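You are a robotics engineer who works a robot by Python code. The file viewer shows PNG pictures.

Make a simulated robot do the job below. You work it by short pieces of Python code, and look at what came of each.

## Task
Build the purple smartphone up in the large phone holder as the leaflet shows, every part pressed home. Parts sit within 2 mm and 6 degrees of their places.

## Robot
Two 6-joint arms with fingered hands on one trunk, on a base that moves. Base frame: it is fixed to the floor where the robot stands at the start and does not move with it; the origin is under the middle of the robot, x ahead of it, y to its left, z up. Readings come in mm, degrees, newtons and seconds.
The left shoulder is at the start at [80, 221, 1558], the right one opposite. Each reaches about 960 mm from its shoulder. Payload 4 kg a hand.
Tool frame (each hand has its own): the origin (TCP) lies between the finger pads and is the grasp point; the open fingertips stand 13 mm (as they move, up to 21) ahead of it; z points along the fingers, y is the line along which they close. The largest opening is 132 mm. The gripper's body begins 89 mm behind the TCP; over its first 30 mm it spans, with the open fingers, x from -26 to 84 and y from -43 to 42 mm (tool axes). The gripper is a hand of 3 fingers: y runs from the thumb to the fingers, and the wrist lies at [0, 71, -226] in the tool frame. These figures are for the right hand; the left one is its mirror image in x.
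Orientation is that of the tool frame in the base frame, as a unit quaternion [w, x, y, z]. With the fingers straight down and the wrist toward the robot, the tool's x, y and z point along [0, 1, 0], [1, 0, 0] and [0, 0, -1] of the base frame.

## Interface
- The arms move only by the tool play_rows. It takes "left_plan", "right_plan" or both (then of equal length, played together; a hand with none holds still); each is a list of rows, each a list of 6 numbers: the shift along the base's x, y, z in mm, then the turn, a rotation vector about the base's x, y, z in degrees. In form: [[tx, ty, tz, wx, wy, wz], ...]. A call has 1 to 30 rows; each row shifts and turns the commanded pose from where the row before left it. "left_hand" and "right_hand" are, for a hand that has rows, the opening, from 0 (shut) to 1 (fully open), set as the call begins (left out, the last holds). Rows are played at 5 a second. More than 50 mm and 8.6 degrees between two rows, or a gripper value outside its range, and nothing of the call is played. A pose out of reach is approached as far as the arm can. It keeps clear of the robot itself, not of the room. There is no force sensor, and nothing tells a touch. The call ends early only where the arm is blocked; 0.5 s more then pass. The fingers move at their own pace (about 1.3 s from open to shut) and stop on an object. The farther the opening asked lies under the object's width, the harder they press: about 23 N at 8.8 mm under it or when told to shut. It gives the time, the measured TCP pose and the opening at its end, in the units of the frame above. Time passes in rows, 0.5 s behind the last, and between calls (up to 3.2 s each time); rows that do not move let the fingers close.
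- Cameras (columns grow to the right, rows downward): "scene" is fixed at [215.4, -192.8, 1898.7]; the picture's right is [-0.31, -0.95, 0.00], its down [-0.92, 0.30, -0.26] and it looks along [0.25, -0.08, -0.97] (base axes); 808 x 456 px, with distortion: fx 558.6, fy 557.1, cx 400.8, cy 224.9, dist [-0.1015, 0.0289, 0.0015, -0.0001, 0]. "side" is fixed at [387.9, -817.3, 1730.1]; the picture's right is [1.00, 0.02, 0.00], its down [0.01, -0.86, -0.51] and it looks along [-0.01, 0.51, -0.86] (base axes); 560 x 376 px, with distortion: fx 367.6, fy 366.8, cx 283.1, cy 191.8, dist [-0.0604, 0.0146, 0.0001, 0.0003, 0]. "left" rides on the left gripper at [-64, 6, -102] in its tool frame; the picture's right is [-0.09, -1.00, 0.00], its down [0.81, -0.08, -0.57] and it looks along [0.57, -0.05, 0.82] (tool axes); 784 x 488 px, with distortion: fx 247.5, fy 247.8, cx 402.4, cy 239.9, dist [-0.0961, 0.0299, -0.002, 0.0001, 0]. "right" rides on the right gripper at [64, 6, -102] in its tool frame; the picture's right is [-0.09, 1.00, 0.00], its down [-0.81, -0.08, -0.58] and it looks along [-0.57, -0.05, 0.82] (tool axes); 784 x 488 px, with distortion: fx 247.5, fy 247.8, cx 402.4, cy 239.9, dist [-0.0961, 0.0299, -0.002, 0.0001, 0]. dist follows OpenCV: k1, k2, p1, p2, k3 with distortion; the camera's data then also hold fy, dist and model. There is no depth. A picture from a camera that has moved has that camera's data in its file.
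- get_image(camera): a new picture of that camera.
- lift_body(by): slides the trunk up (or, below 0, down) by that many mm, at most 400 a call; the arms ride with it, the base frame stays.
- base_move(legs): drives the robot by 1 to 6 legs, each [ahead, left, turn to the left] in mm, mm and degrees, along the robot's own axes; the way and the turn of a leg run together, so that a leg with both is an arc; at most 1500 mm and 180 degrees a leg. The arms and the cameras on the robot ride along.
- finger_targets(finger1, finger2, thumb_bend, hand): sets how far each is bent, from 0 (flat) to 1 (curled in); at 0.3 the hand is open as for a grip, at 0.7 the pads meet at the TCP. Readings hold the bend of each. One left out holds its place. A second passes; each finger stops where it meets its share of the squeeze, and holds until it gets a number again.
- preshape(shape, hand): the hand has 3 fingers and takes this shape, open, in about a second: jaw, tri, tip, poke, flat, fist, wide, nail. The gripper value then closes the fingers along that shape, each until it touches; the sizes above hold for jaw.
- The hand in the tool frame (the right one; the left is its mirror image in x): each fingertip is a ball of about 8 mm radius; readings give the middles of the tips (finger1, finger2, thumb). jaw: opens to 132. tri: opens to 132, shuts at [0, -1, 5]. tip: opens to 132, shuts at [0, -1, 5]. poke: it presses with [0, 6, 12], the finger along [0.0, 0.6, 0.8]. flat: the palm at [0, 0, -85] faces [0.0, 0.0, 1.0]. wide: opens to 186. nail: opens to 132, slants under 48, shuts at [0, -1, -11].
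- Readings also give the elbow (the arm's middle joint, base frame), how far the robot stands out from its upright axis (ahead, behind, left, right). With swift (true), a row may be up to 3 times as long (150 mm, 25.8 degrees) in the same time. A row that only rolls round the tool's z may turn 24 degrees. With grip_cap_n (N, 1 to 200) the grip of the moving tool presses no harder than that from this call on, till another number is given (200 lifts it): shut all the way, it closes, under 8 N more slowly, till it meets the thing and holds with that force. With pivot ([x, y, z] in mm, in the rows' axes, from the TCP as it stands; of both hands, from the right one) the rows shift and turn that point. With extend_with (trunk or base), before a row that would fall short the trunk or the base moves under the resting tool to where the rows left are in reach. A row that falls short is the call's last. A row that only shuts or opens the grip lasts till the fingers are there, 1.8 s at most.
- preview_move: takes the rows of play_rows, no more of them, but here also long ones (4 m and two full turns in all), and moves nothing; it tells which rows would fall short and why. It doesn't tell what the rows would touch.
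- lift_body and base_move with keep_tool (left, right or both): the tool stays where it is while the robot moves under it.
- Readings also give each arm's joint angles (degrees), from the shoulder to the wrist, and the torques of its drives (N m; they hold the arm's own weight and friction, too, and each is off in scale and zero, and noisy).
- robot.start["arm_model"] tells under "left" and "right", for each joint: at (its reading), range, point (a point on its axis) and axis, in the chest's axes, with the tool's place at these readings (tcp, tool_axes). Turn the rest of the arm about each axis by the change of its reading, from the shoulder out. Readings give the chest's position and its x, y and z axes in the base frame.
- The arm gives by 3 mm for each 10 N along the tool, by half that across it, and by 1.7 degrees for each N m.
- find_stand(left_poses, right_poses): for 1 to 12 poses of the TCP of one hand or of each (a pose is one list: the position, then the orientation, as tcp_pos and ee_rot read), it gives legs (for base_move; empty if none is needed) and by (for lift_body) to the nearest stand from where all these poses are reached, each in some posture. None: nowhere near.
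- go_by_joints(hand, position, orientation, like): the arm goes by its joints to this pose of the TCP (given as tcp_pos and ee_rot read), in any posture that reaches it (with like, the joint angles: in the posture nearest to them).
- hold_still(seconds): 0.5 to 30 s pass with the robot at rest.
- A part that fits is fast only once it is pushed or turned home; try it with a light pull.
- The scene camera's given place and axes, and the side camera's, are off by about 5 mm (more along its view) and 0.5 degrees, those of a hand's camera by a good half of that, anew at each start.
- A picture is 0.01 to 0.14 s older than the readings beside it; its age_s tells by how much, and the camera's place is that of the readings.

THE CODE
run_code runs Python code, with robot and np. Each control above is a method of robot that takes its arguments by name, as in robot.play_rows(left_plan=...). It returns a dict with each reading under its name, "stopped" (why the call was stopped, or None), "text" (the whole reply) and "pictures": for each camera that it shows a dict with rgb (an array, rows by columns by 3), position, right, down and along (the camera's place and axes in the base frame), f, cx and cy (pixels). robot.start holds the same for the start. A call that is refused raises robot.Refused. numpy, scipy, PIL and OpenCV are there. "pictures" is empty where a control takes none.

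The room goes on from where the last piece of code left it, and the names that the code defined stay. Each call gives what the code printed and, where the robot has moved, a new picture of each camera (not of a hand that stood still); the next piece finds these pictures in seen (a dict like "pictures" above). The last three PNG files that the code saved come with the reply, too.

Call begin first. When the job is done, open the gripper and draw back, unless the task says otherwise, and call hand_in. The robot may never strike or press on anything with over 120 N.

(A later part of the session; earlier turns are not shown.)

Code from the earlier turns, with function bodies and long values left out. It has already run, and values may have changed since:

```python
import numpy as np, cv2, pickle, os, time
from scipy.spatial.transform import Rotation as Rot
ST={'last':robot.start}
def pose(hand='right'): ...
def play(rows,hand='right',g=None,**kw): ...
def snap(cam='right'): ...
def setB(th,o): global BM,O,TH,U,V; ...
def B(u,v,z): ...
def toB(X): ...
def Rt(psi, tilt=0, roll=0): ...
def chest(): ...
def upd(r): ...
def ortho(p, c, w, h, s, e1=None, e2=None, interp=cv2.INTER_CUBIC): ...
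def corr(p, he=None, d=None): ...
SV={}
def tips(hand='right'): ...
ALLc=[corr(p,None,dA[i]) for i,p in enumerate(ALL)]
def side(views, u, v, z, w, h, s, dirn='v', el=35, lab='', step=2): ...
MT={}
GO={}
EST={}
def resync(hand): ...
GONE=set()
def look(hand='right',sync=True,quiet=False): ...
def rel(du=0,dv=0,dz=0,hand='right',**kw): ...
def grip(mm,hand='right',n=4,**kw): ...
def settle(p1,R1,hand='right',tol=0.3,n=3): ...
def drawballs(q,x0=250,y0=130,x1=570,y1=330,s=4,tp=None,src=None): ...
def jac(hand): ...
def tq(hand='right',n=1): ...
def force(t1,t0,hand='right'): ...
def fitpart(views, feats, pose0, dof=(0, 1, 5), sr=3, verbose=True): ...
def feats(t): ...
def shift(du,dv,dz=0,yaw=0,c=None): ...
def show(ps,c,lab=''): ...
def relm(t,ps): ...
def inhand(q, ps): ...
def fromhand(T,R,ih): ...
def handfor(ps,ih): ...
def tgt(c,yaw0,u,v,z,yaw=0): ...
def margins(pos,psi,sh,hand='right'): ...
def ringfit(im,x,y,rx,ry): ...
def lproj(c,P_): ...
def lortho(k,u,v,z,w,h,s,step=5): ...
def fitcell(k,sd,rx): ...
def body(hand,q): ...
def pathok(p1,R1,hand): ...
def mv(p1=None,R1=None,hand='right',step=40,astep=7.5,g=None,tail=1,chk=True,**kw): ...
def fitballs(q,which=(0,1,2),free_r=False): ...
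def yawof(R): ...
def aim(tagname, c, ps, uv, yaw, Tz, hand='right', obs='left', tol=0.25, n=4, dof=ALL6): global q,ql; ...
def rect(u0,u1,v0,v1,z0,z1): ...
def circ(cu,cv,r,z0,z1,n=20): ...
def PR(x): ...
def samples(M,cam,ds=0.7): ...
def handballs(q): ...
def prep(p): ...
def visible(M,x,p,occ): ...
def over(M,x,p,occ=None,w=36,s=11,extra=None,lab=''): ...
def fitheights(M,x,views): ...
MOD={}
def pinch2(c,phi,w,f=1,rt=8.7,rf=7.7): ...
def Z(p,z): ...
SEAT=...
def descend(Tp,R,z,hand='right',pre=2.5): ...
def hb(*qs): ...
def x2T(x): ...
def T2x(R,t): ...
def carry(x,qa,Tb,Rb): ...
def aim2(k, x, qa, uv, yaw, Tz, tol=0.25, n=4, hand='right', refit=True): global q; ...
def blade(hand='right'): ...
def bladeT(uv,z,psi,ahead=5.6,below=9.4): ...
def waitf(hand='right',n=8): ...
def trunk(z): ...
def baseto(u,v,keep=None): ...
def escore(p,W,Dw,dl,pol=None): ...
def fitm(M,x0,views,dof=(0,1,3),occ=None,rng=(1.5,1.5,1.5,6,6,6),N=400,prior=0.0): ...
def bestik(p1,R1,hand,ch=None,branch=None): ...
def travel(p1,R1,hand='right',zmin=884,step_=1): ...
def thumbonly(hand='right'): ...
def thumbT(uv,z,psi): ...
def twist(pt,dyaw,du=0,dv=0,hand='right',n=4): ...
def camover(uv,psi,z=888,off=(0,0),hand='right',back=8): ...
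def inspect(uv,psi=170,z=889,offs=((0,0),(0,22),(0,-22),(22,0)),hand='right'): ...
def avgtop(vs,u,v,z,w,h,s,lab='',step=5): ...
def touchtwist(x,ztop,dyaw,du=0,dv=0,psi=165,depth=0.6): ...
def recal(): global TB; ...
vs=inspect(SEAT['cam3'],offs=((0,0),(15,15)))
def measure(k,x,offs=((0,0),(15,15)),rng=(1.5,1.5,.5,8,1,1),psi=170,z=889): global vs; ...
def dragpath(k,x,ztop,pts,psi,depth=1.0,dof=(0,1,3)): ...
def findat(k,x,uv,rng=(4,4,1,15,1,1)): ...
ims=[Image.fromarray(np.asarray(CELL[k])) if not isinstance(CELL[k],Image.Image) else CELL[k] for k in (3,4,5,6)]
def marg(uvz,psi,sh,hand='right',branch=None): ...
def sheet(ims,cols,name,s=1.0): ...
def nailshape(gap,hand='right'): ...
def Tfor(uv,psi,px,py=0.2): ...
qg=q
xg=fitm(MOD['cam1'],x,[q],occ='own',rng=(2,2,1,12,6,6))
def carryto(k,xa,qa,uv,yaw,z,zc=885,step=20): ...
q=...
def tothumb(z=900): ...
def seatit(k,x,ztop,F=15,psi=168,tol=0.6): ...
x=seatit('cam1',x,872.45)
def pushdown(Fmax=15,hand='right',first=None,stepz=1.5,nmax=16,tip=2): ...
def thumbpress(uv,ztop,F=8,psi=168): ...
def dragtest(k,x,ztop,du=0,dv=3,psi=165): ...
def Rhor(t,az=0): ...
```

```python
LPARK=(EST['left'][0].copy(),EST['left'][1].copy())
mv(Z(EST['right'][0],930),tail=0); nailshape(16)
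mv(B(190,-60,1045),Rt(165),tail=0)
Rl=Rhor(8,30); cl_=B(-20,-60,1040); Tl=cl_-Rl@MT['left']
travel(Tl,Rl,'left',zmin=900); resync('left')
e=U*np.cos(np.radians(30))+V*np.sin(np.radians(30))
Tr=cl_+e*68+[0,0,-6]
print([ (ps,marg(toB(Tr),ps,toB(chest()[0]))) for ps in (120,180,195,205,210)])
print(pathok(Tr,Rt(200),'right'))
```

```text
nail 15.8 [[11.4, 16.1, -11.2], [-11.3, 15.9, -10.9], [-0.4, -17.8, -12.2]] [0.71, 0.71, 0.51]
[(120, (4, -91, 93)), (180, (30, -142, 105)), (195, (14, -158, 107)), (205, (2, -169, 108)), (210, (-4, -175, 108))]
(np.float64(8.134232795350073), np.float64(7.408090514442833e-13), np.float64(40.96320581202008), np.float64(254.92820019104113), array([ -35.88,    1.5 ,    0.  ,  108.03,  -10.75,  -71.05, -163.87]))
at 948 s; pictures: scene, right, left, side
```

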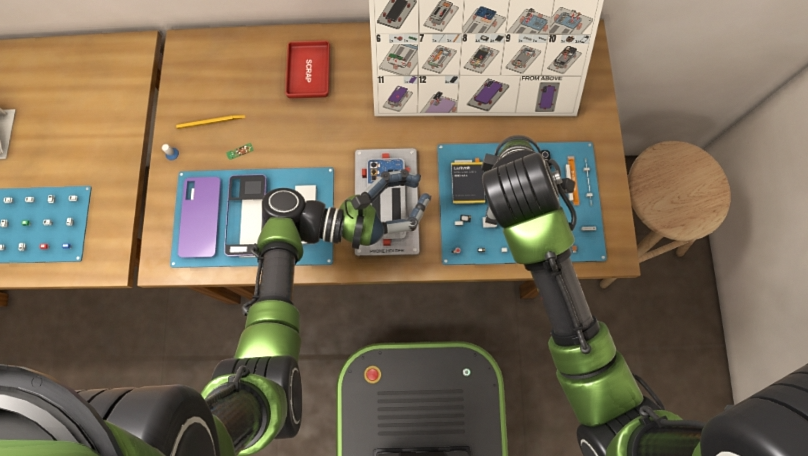

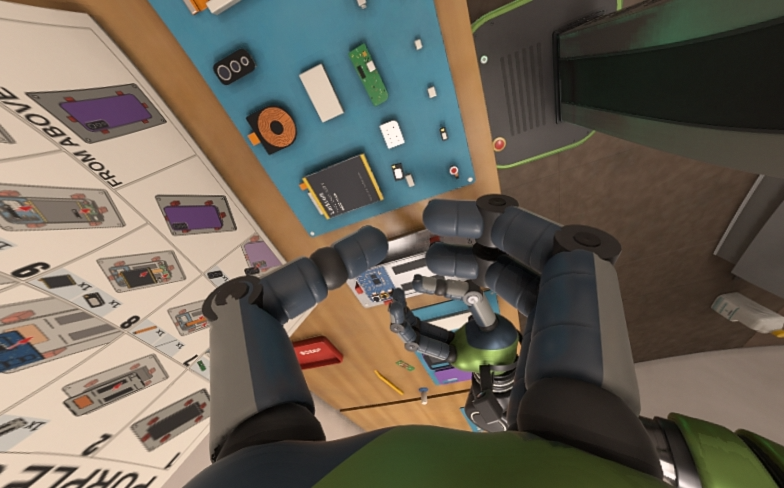

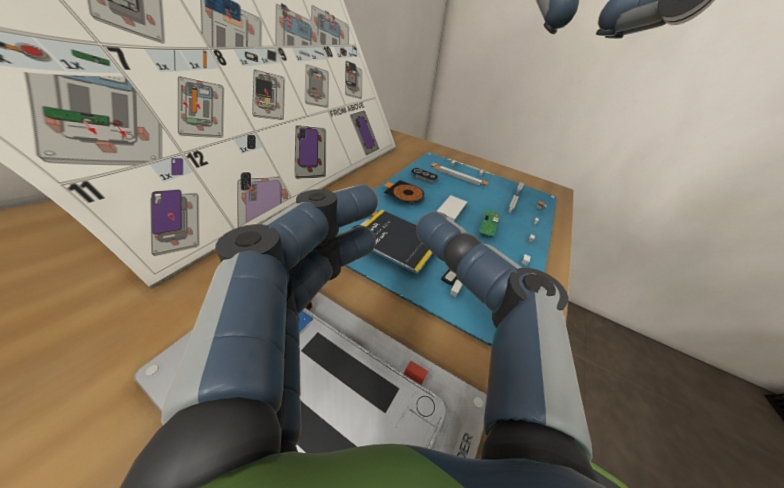

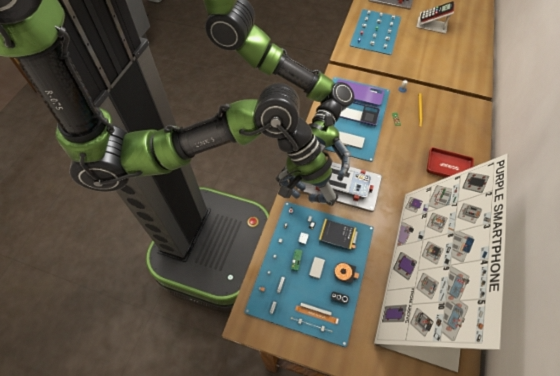

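```python
Rl=Rhor(-4,30); Tl=cl_-Rl@MT['left']; print(pathok(Tl,Rl,'left')); mv(Tl,Rl,'left',tail=2); resync('left')
Tr=cl_+e*66+[0,0,-3]
mv(Tr+e*60,Rt(200),tail=0); mv(Tr,Rt(200),step=15,tail=3); resync('right')
def sv2(lbl,xp=-12):
    p=snap('left'); tp,Rr_=pose('right'); tp=tp+GO['right']; t=np.array(ST['last']['right_fingertips']); p=corr(p)
    im=np.ascontiguousarray((255*(ortho(p,tp+Rr_@np.array([xp,0,-8.]),80,36,12,Rr_[:,1],-Rr_[:,2])/255)**0.8).astype(np.uint8)); p['rp']=(tp,Rr_); p['rtips']=t; SV[lbl]=p
    for y in range(-35,36,5):
        for z in range(-25,10,5): cv2.circle(im,(int(480+y*12),int(216+(z+8)*12)),2 if (y or z) else 5,(255,0,255),-1)
    cv2.putText(im,lbl+' '+str(t[1:].tolist()),(5,20),0,0.6,(255,0,0),2); print(lbl,'cam in tool',Rr_.T@(p['position']-tp)); return im
ims=[sv2('n16')]
for g_ in (4,28,44):
    grip(g_,n=5); waitf(); ims.append(sv2('n%d'%g_))
sheet(ims,2,'a.png')
```

```text
(np.float64(14.10102951821672), np.float64(1.9089005926398835e-13), np.float64(103.3661893025839), np.float64(205.03004396731646), array([   0.73,    5.39,    0.  ,   51.64,   86.48, -100.9 ,  -35.43]))
Traceback (most recent call last):
  File "code126", line 4, in <module>
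    mv(Tr+e*60,Rt(200),tail=0); mv(Tr,Rt(200),step=15,tail=3); resync('right')
    ~~^^^^^^^^^^^^^^^^^^^^^^^^
  File "code64", line 21, in mv
    if m<0.5 or e>1 or cl<5 or lf<10: raise Exception('path not ok: margin %.0f err %.1f arms %.0f leaflet %.0f q %s to %s'%(m,e,cl,lf,np.round(q),toB(p1)))
                                      ^^^^^^^^^^^^^^^^^^^^^^^^^^^^^^^^^^^^^^^^^^^^^^^^^^^^^^^^^^^^^^^^^^^^^^^^^^^^^^^^^^^^^^^^^^^^^^^^^^^^^^^^^^^^^^^^^^^^^^
Exception: path not ok: margin -1 err 0.0 arms 37 leaflet 231 q [ -27.    1.    0.  109.   -5.  -70. -173.] to [  89.12    3.   1037.  ]
at 949 s; pictures: scene, left, side
```

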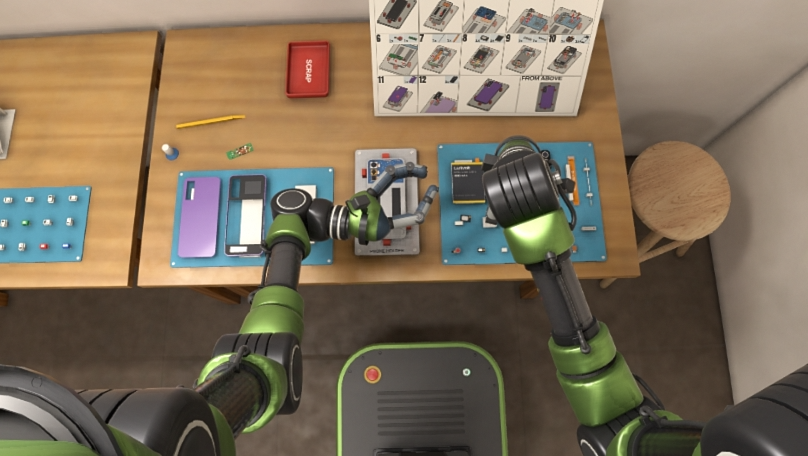

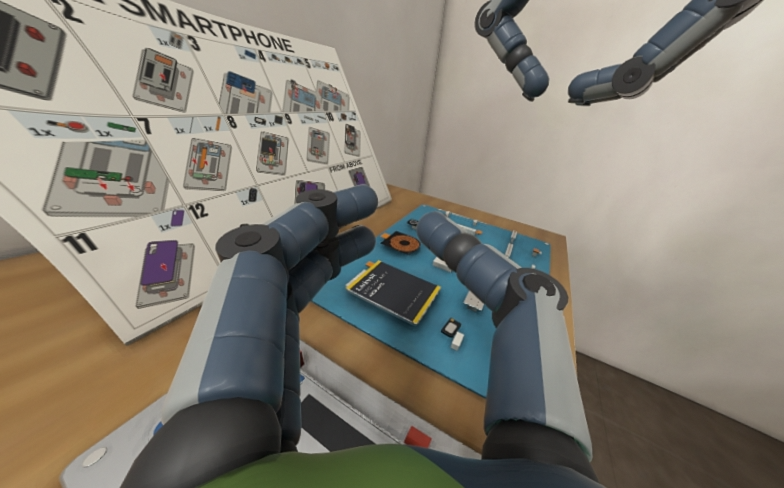

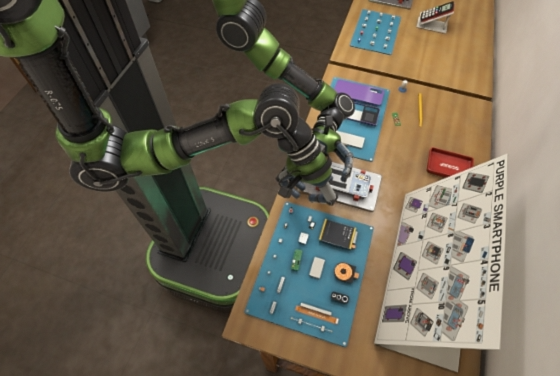

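```python
e=U*np.cos(np.radians(20))+V*np.sin(np.radians(20)); Tr=cl_+e*66+[0,0,-1]
mv(Tr+e*50,Rt(185),tail=0); mv(Tr,Rt(200),step=15,tail=3); resync('right')
def sv2(lbl,xp=-12):
    p=snap('left'); tp,Rr_=pose('right'); tp=tp+GO['right']; t=np.array(ST['last']['right_fingertips']); p=corr(p)
    im=np.ascontiguousarray((255*(ortho(p,tp+Rr_@np.array([xp,0,-8.]),80,36,12,-Rr_[:,1]*-1,-Rr_[:,2])/255)**0.8).astype(np.uint8)); p['rp']=(tp,Rr_); p['rtips']=t; SV[lbl]=p
    for y in range(-35,36,5):
        for z in range(-25,10,5): cv2.circle(im,(int(480+y*12),int(216+(z+8)*12)),2 if (y or z) else 5,(255,0,255),-1)
    cv2.putText(im,lbl+' '+str(t[1:].tolist()),(5,20),0,0.6,(255,0,0),2); print(lbl,'cam in tool',Rr_.T@(p['position']-tp)); return im
ims=[sv2('n16')]
for g_ in (4,28,44):
    grip(g_,n=5); waitf(); ims.append(sv2('n%d'%g_))
sheet(ims,2,'a.png')
```

```text
n16 cam in tool [-64.81  -3.36  -3.14]
nail 4.3 [[11.6, 10.4, -11.2], [-12.5, 10.2, -11.4], [-0.1, -10.6, -11.4]] [0.74, 0.74, 0.56]
n4 cam in tool [-65.    -3.37  -3.13]
nail 28.1 [[12.6, 21.9, -10.8], [-11.9, 21.7, -10.9], [-0.9, -23.2, -11.4]] [0.67, 0.67, 0.48]
n28 cam in tool [-65.    -3.37  -3.23]
nail 43.7 [[12.5, 30.2, -11.2], [-12.2, 30.2, -10.9], [0.4, -30.3, -12.4]] [0.61, 0.61, 0.48]
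n44 cam in tool [-65.    -3.37  -3.33]
at 959 s; pictures: scene, right, side, a.png
```

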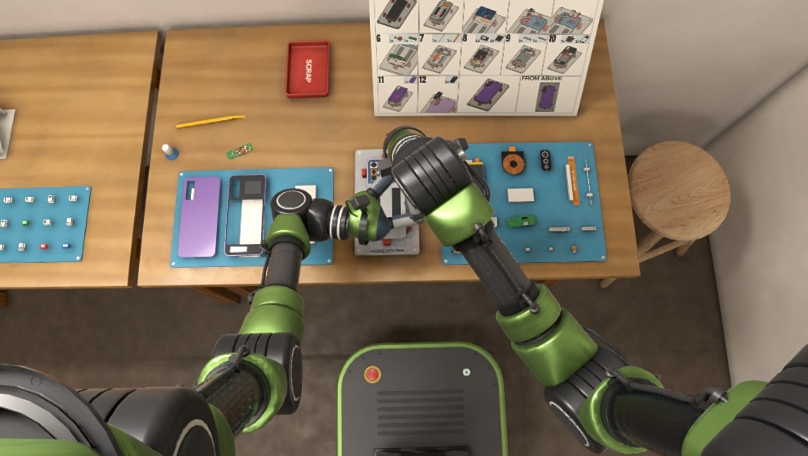

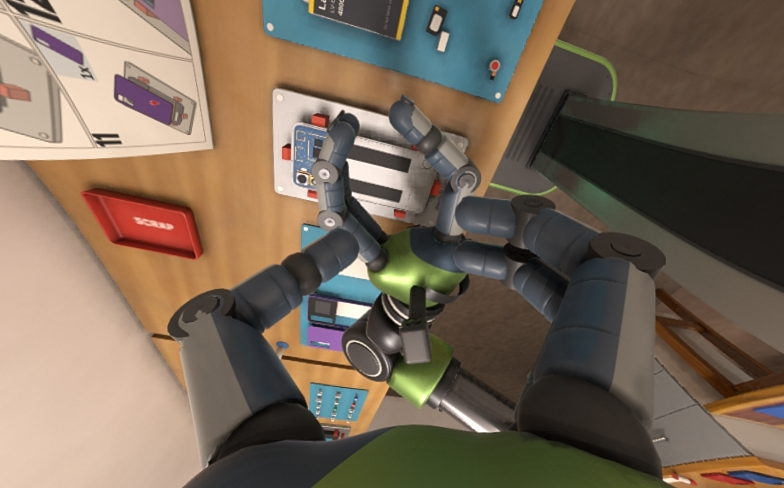

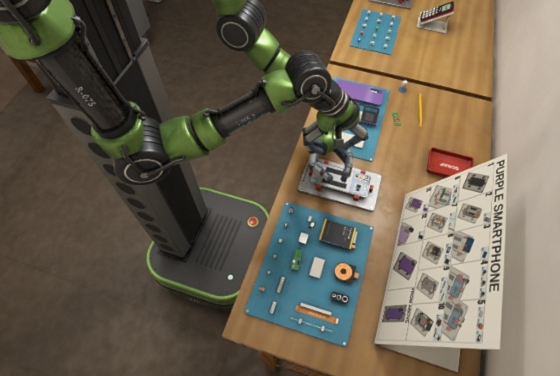

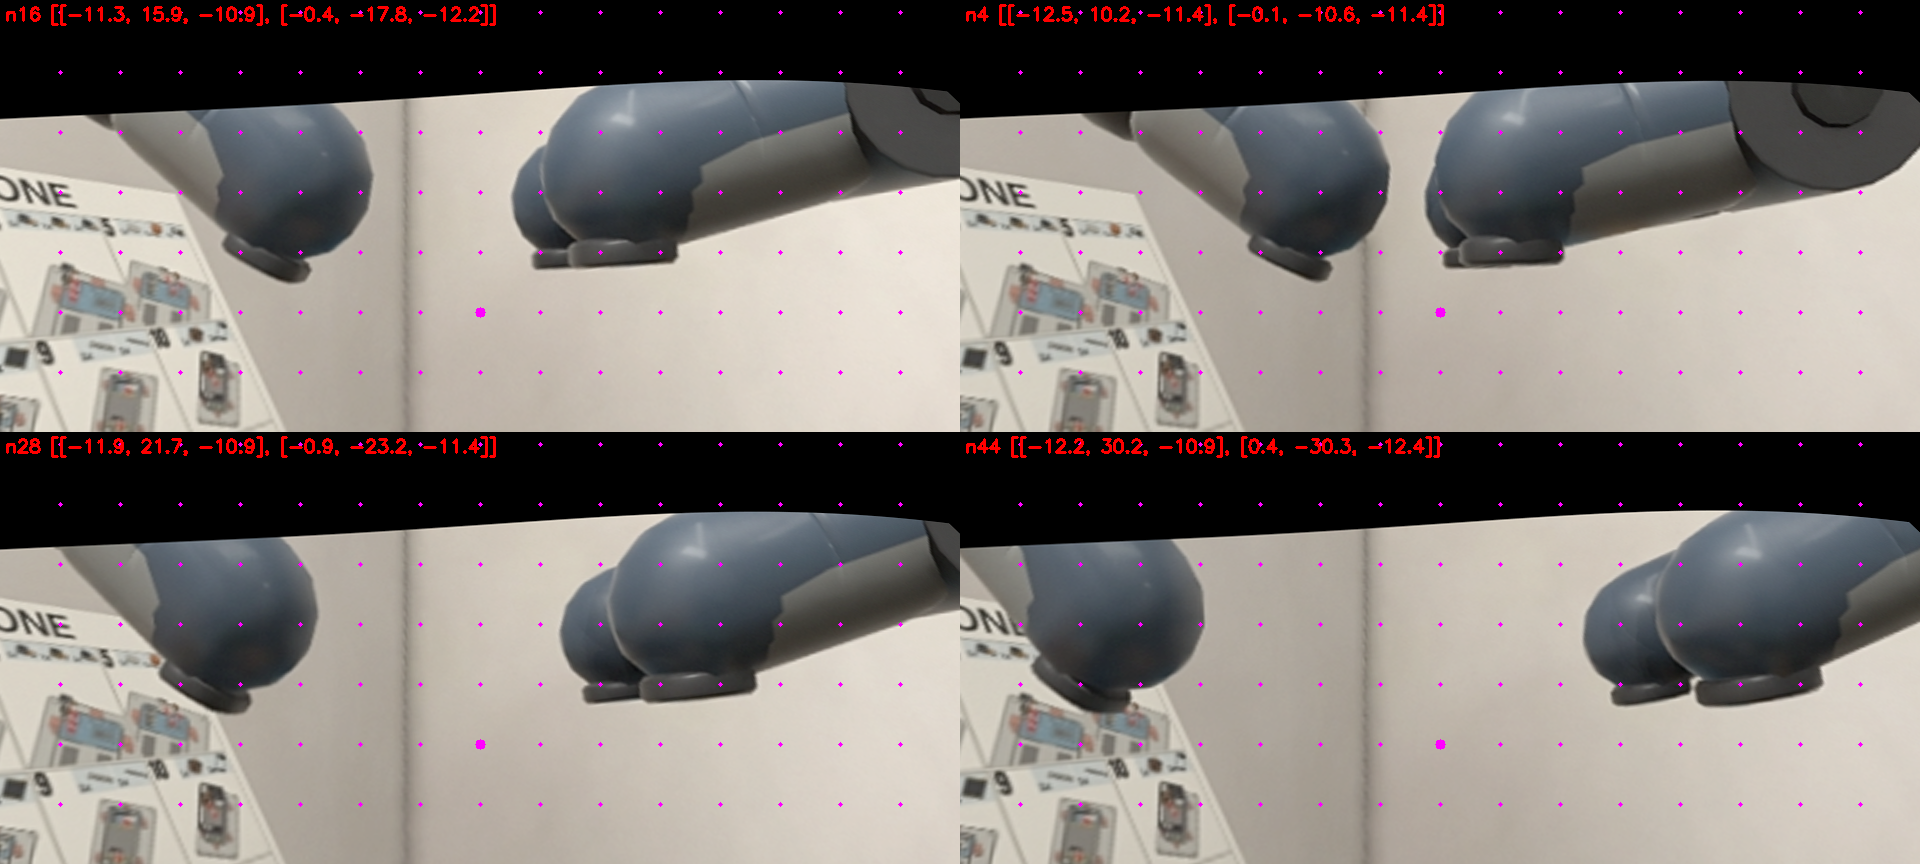

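```python
def sv3(lbl,e1,c=(0,0,-8.)):
    p=snap('left'); tp,Rr_=pose('right'); tp=tp+GO['right']; t=np.array(ST['last']['right_fingertips']); p=corr(p)
    im=np.ascontiguousarray((255*(ortho(p,tp+Rr_@np.array(c),80,36,12,Rr_@np.array(e1,float),-Rr_[:,2])/255)**0.8).astype(np.uint8))
    for y in range(-35,36,5):
        for z in range(-15,20,5): cv2.circle(im,(int(480+y*12),int(216+z*12)),2 if (y or z) else 5,(255,0,255),-1)
    cv2.putText(im,lbl+' '+str(t[1:].tolist()),(5,20),0,0.6,(255,0,0),2); print(lbl,'cam in tool',Rr_.T@(p['position']-tp)); return im
ims=[]
upd(robot.preshape(shape='jaw',hand='right')); mv(Tr+[0,0,4],tail=0)
for g_ in (6,24):
    grip(g_,n=7); waitf(); ims.append(sv3('j%d'%g_,(0,1,0),(-12,0,5)))
nailshape(10)
mv(Tr+e*25+[0,0,2],tail=0); print(pathok(EST['right'][0],Rt(130),'right')); mv(None,Rt(130),tail=3); resync('right')
ims.append(sv3('w10',(1,0,0),(0,10,-5)))
mv(EST['right'][0]+[0,0,8],Rt(130),tail=3); resync('right'); ims.append(sv3('w10b',(1,0,0),(0,10,-5)))
sheet(ims,2,'a.png')
```

```text
jaw 5.5 [[12.0, 11.4, 4.6], [-12.4, 10.8, 4.5], [0.3, -11.7, 3.7]] [0.68, 0.68, 0.68]
j6 cam in tool [-65.65  -0.49   4.56]
jaw 23.4 [[11.7, 20.4, 5.6], [-11.6, 20.4, 4.9], [0.0, -20.9, 4.2]] [0.63, 0.63, 0.63]
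j24 cam in tool [-65.65  -0.49   4.56]
nail 10.5 [[11.4, 13.0, -10.6], [-11.6, 13.5, -10.9], [-0.1, -13.9, -12.5]] [0.72, 0.72, 0.53]
(np.float64(10.119570771359932), np.float64(6.381210382327463e-12), np.float64(38.84194441635223), np.float64(259.5016413590739), array([ -40.02,    8.52,    0.  ,  100.73,  -41.51, -104.88, -102.43]))
w10 cam in tool [-33.98  83.99   2.12]
w10b cam in tool [-32.03  84.24  11.64]
at 978 s; pictures: scene, right, side, a.png
```

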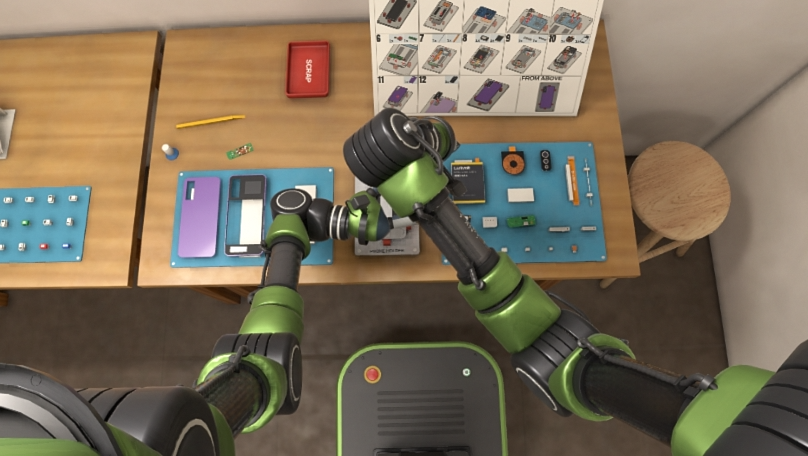

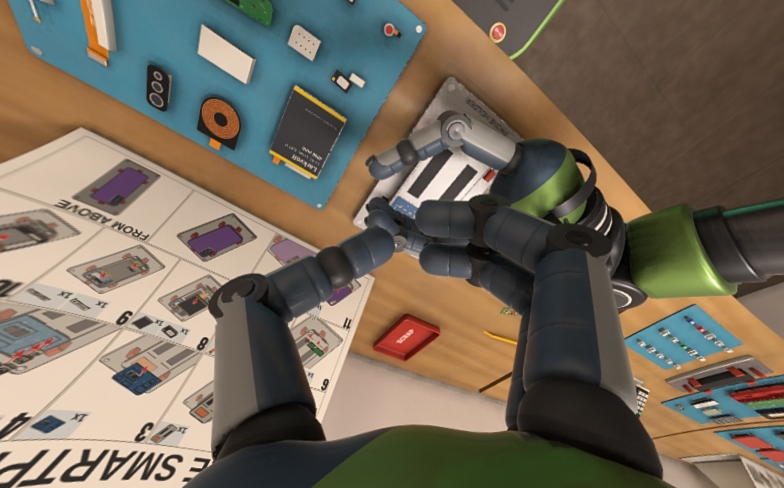

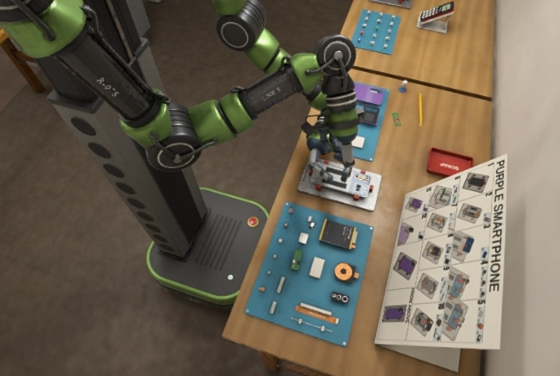

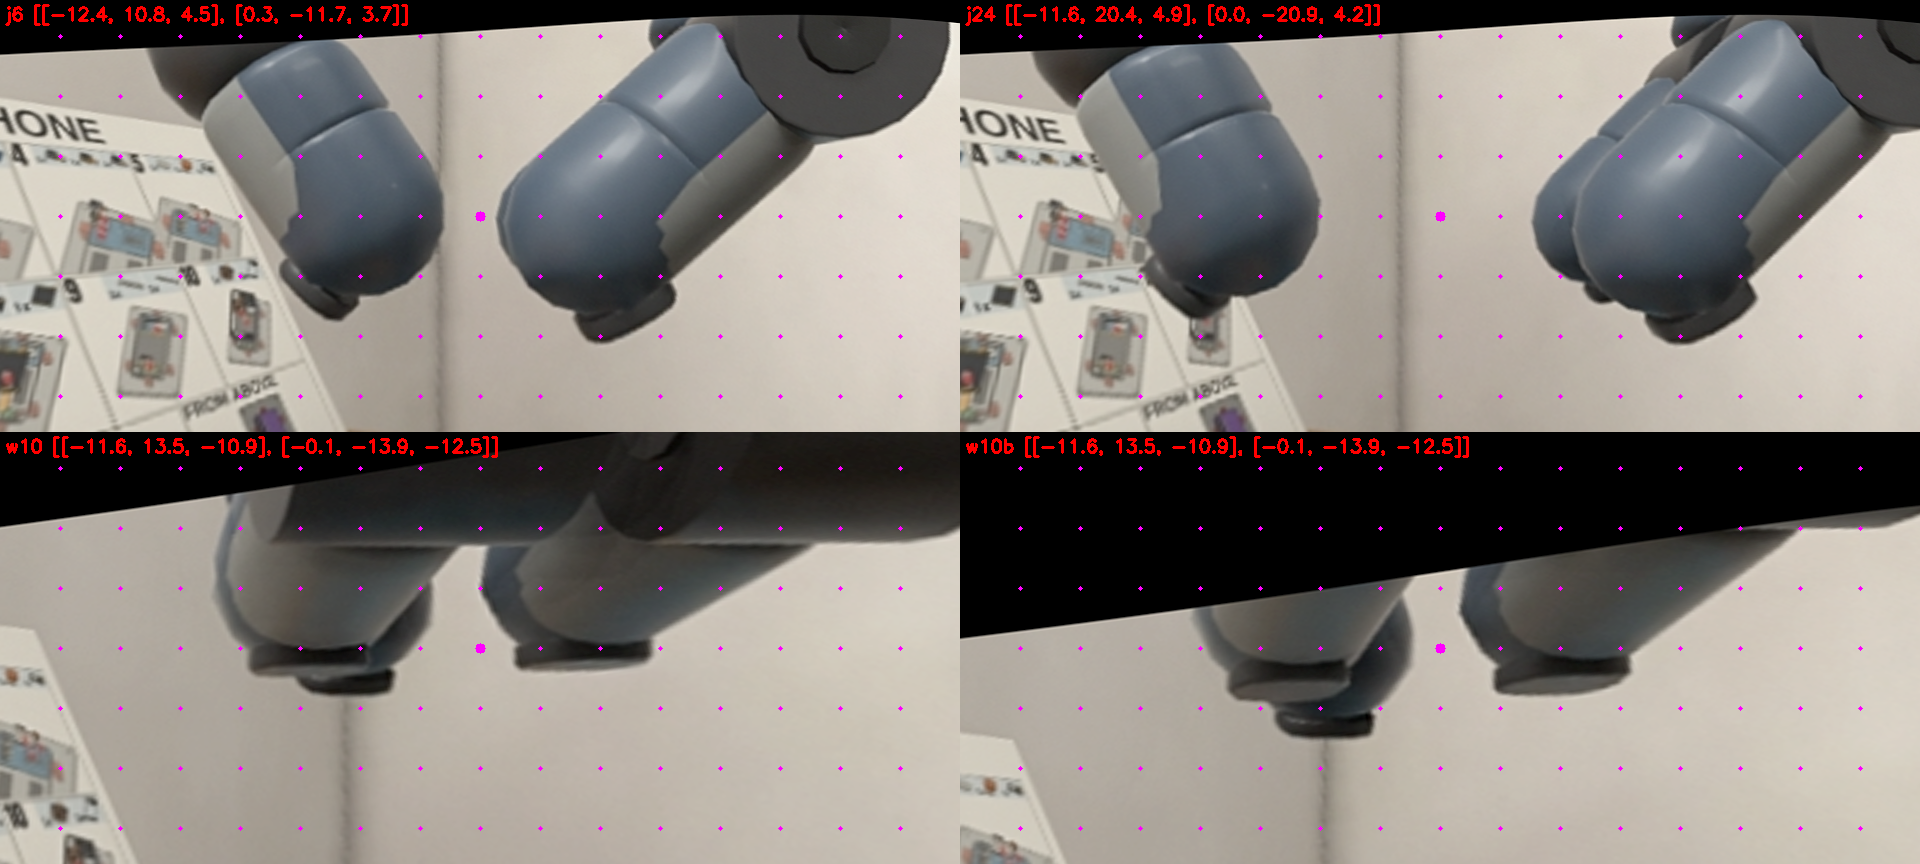

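```python
mv(B(190,-60,1030),Rt(160),tail=0)
travel(LPARK[0],LPARK[1],'left',zmin=900); resync('left')
GONE.add('shield'); grip(20,n=1)
def rrect(w,h,z0,z1,r=(0,0,0,0),cu=0,cv=0,n=4):
    P=[]
    for (sx,sy,a0),rr in zip(((-1,-1,180),(1,-1,270),(1,1,0),(-1,1,90)),r):
        if rr<=0: P.append((sx*w/2,sy*h/2))
        else:
            for a in np.radians(np.linspace(a0,a0+90,n+1)): P.append((sx*(w/2-rr)+rr*np.cos(a),sy*(h/2-rr)+rr*np.sin(a)))
    return dict(P=np.array(P,float)+[cu,cv],z0=z0,z1=z1)
vs=[]
for o,ps_ in (((0,0),170),((35,0),170),((0,40),170)):
    mv(*camover((200,-50),ps_,870,o),tail=2); vs.append(look())
best=None
for w_ in (26,26.5,27,27.5,28):
    for h_ in (19.5,20,20.5):
        M=[rrect(w_,h_,1.5,2.1,(0,5,0,0))]; x=fitm(M,[200,-49.9,851.9,0],vs,dof=(0,1,2,3),occ='own',N=30); 
        if best is None or fitm.score[0]>best[0]: best=(fitm.score[0],w_,h_,x)
print(best); x=best[3]; MOD['shield']=[rrect(best[1],best[2],0,2.1,(0,5,0,0))]
sheet([over(MOD['shield'],x,p,handballs(p),w=50,s=13) for p in vs]+[side(ALLc,200,-60,850,50,20,13,'v'),side(ALLc,213.5,-50,850,50,20,13,'-u'),side(ALLc,186.5,-50,850,50,20,13,'u')],3,'a.png')
```

```text
look r 472 T [143.05 -34.73 868.12] dev [-1.59  0.73 -1.88] rot [ 0.17  0.05 -0.45] n 20 sz 0.07
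look r 473 T [180.67 -36.14 870.91] dev [ 1.03 -0.68  0.91] rot [0.02 0.17 0.05] n 13 sz 0.11
look r 474 T [144.43   4.59 869.88] dev [-0.2   0.05 -0.12] rot [ 0.12 -0.16 -0.03] n 23 sz 0.05
(0.97, 27, 20, array([199.95, -49.98, 851.57,   0.07,   0.  ,   0.  ]))
at 990 s; pictures: scene, right, left, side, a.png
```

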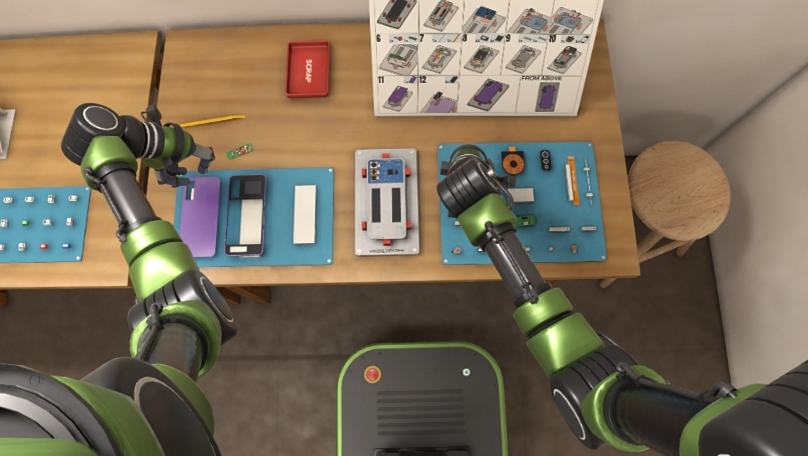

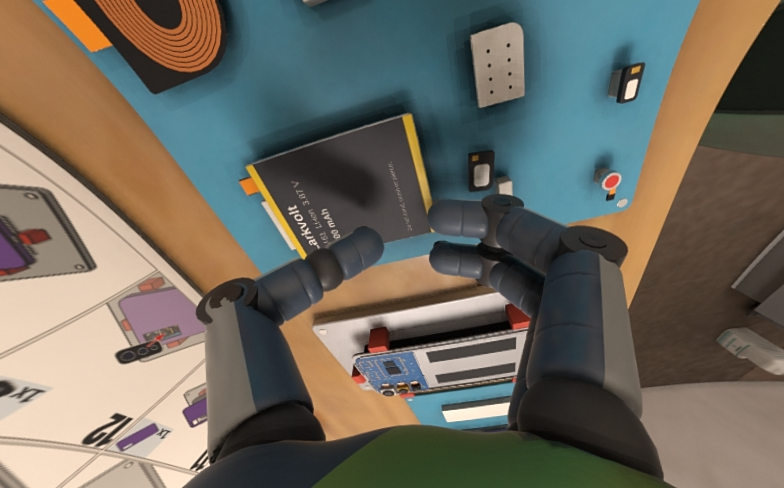

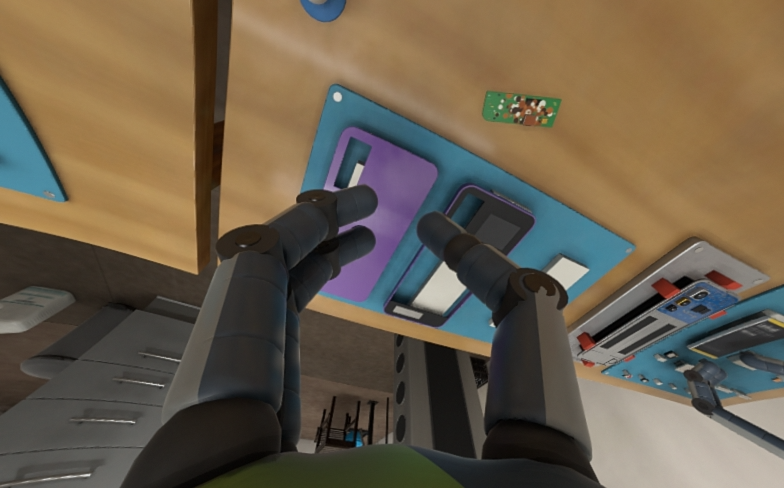

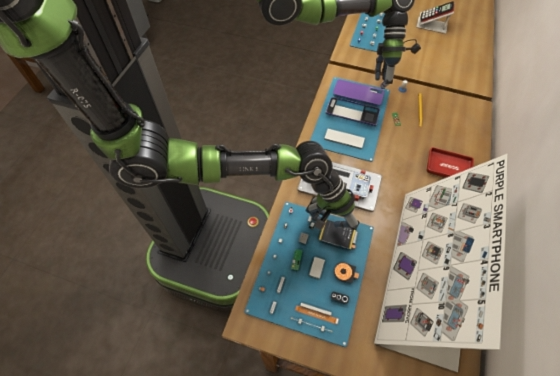

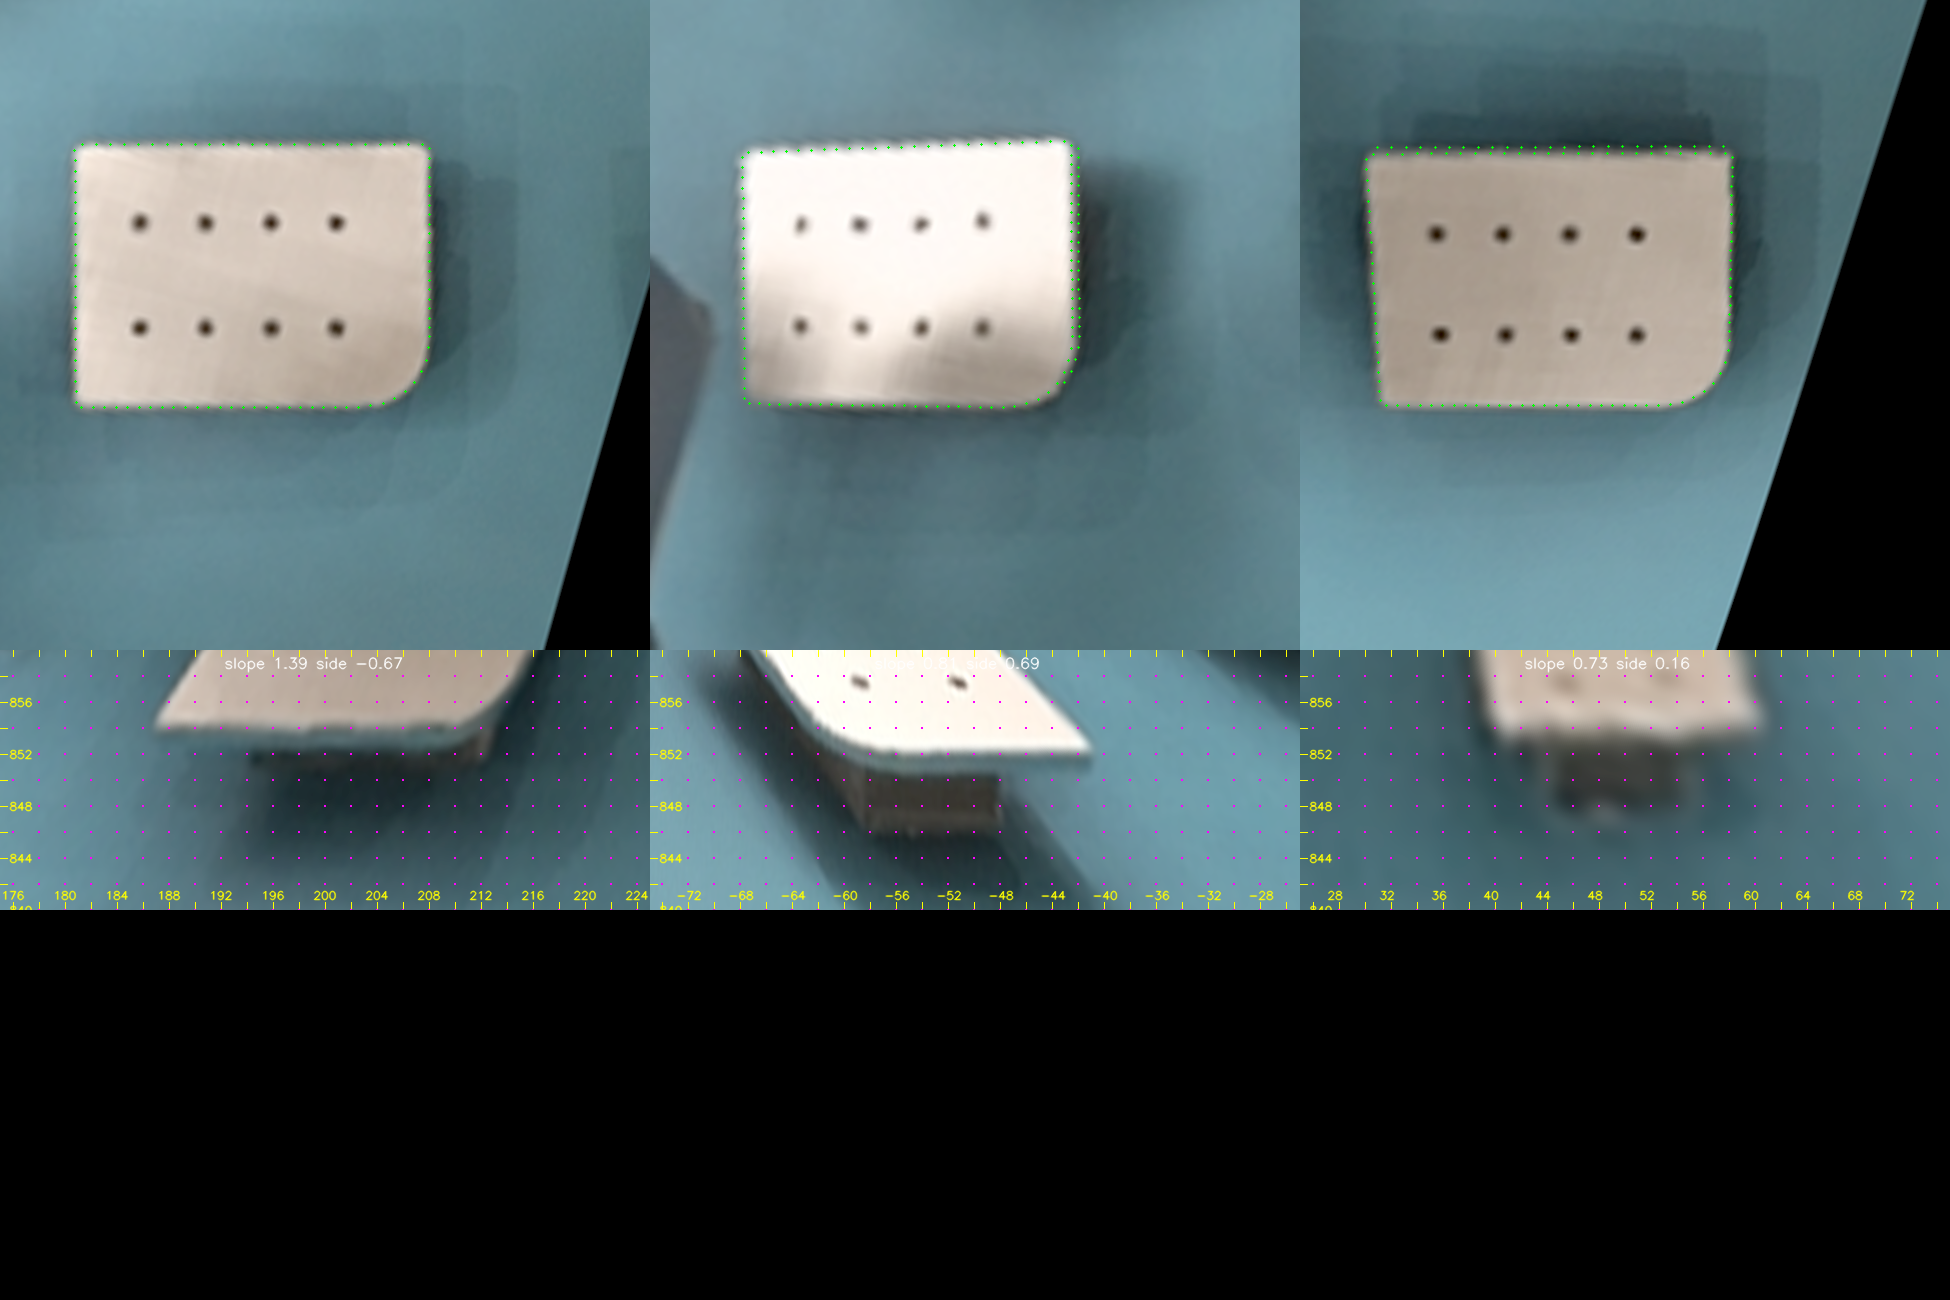

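```python
MOD['shield']=[rrect(27,20,0,1.8,(0,5,0,0))]+[dict(circ(cu,cv,0.55,1.8,1.81,8),pol=MOD['cam3'][0]['pol']) for cu in (-8.6,-3.6,1.4,6.4) for cv in (-4,4)]
x=fitm(MOD['shield'],[199.95,-49.98,851.9,0],vs,occ='own',N=30); print(x,fitm.score)
def Rn(psi,a=0): return Rt(psi)@Rot.from_euler('x',a,degrees=True).as_matrix()
def nailgrab(k,x,psi,px,py,zT,a=0,cap=4,w=50,lift=True,rng=(1.5,1.5,1,6,6,6)):
    global qg,xg,q
    R=Rn(psi,a); Tp=Tfor(x,psi,px,py)
    mv(Z(Tp,max(zT+22,872)),R,step=25,tail=1); look(quiet=True); mv(Z(Tp,zT+7),R,step=8,tail=2); q=look(quiet=True)
    x=fitm(MOD[k],x,[q],occ='own',N=60); print('seen',x[:4],fitm.score); Tp=Tfor(x,psi,px,py)
    mv(Z(Tp,zT+2),R,step=3,tail=2); look(quiet=True); q=settle(Z(Tp,zT),R,tol=0.3,n=4); im0=over(MOD[k],x,q,handballs(q),w=w,s=600/w)
    grip(0,n=8,grip_cap_n=cap); waitf(); q=look(sync=False); qg=q
    xg=fitm(MOD[k],x,[q],occ='own',rng=(2,2,1,12,6,6)); print('shut',xg[:4],fitm.score); im1=over(MOD[k],xg,q,handballs(q),w=w,s=600/w); ims=[im0,im1]; xh=xg
    if lift:
        rel(dz=4,step=2,tail=1); rel(dz=6,step=3,tail=2); q=look(quiet=True); tips()
        xe=carry(xg,qg,q['T'],q['R']); xh=fitm(MOD[k],xe,[q],occ='own',rng=rng); print('lifted',xe[:4],'->',xh[:4],fitm.score); ims.append(over(MOD[k],xh,q,handballs(q),w=w,s=600/w))
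    sheet(ims,3,'a.png'); return xh,q
grip(19,n=1)
xh,q=nailgrab('shield',x,180,2,-1.2,850.6,a=5,lift=False)
```

```text
[199.98 -50.01 851.9   -0.02   0.     0.  ] (1.01, 554)
seen [200.18 -49.79 851.9    0.  ] (0.89, 195)
settle r 480 T [198.12 -51.29 850.47] err [-0.06 -0.3  -0.13] rot [ 0.05 -0.12  0.08] n 14 it 2
nail 10.6 [[11.5, 13.3, -11.4], [-12.6, 12.9, -10.8], [-0.3, -13.5, -11.9]] [0.72, 0.72, 0.53]
look r 481 T [197.81 -50.74 850.65] dev [-0.31  0.55  0.18] rot [-0.39  0.3  -0.3 ] n 13 sz 0.11
shut [199.82 -48.67 851.9    0.25] (0.88, 142)
at 999 s; pictures: scene, right, side, a.png
```

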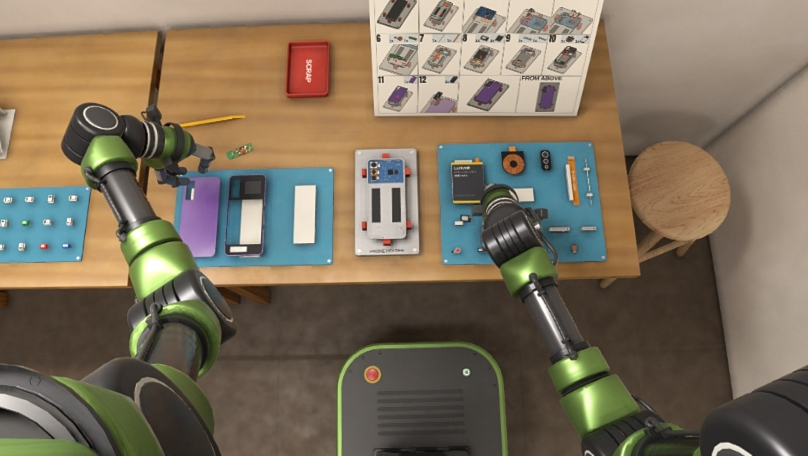

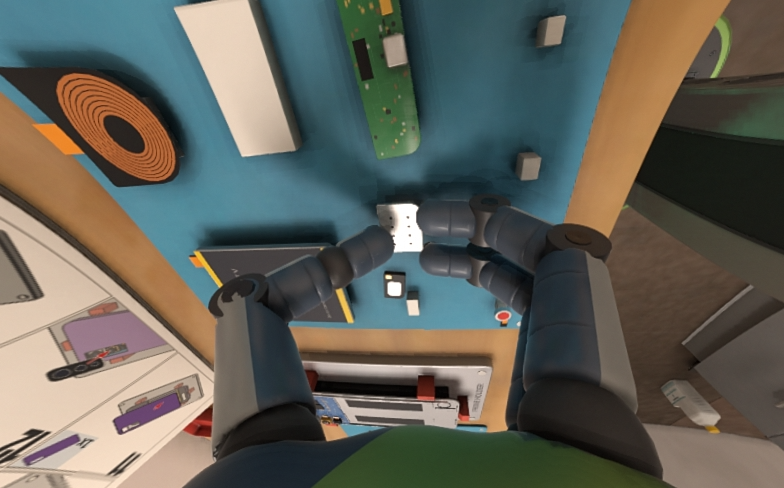

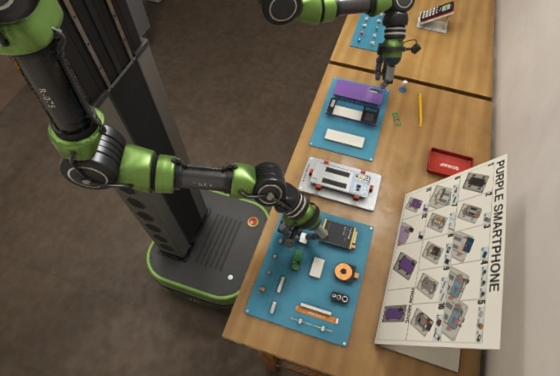

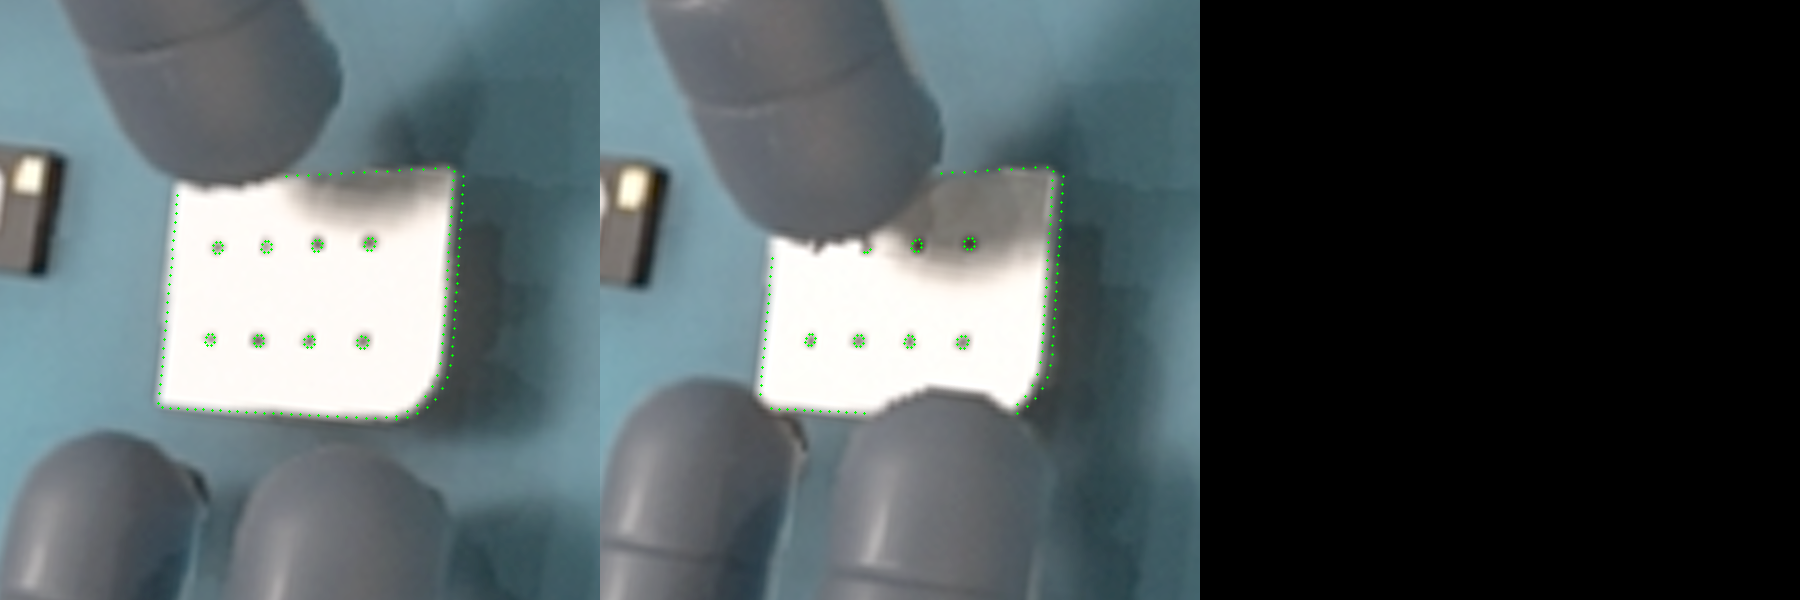

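```python
def liftcheck(k,xg,qg,dof=(0,1,3),rng=(1.5,1.5,1,6,6,6)):
    rel(dz=4,step=2,tail=1); rel(dz=6,step=3,tail=2); q=look(quiet=True); tips()
    xe=carry(xg,qg,q['T'],q['R']); xh=fitm(MOD[k],xe,[q],dof=dof,occ='own',rng=rng); print('lifted',xe,'->',xh,fitm.score); return xh,q,np.abs(xh[:2]-xe[:2]).max()<0.8
xh,q,ok=liftcheck('shield',xg,qg); ims=[over(MOD['shield'],xh,q,handballs(q),w=50,s=12)]
if ok and fitm.score[0]>0.75:
    xa,qa=carryto('shield',xh,q,SEAT['shield'],0,873,zc=882)
    x6=fitm(MOD['shield'],xa,[qa],dof=(0,1,2,3,4,5),occ='own',N=1); print(x6,fitm.score)
    ims.append(over(MOD['shield'],xa,qa,handballs(qa),w=50,s=12,extra=np.r_[SEAT['shield'][:2],867.85,0]))
sheet(ims,2,'a.png')
```

```text
nail 10.0 [[11.5, 13.5, -9.4], [-12.6, 12.9, -10.8], [-0.3, -13.5, -11.9]] [0.72, 0.72, 0.53]
lifted [199.39 -48.75 861.68   0.22   0.     0.  ] -> [199.44 -48.96 861.68  -0.55   0.     0.  ] (0.81, 142)
look r 483 T [ 12.86  50.52 881.12] dev [-0.12  0.1  -0.88] rot [-0.   -0.1  -0.18] n 8 sz 0.20
nail 9.9 [[11.5, 13.5, -9.4], [-12.6, 12.9, -10.8], [-0.3, -13.5, -11.9]] [0.72, 0.72, 0.53]
look r 484 T [ 12.76  50.26 873.38] dev [-0.22 -0.16  0.38] rot [-0.    0.22  0.37] n 4 sz 0.20
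[ 14.79  52.16 874.62   0.37] -> [ 14.9   52.2  874.62   1.  ] (0.89, 143)
[ 13.61  52.53 872.74   1.41   2.4    3.2 ] (0.91, 143)
at 1005 s; pictures: scene, right, side, a.png
```

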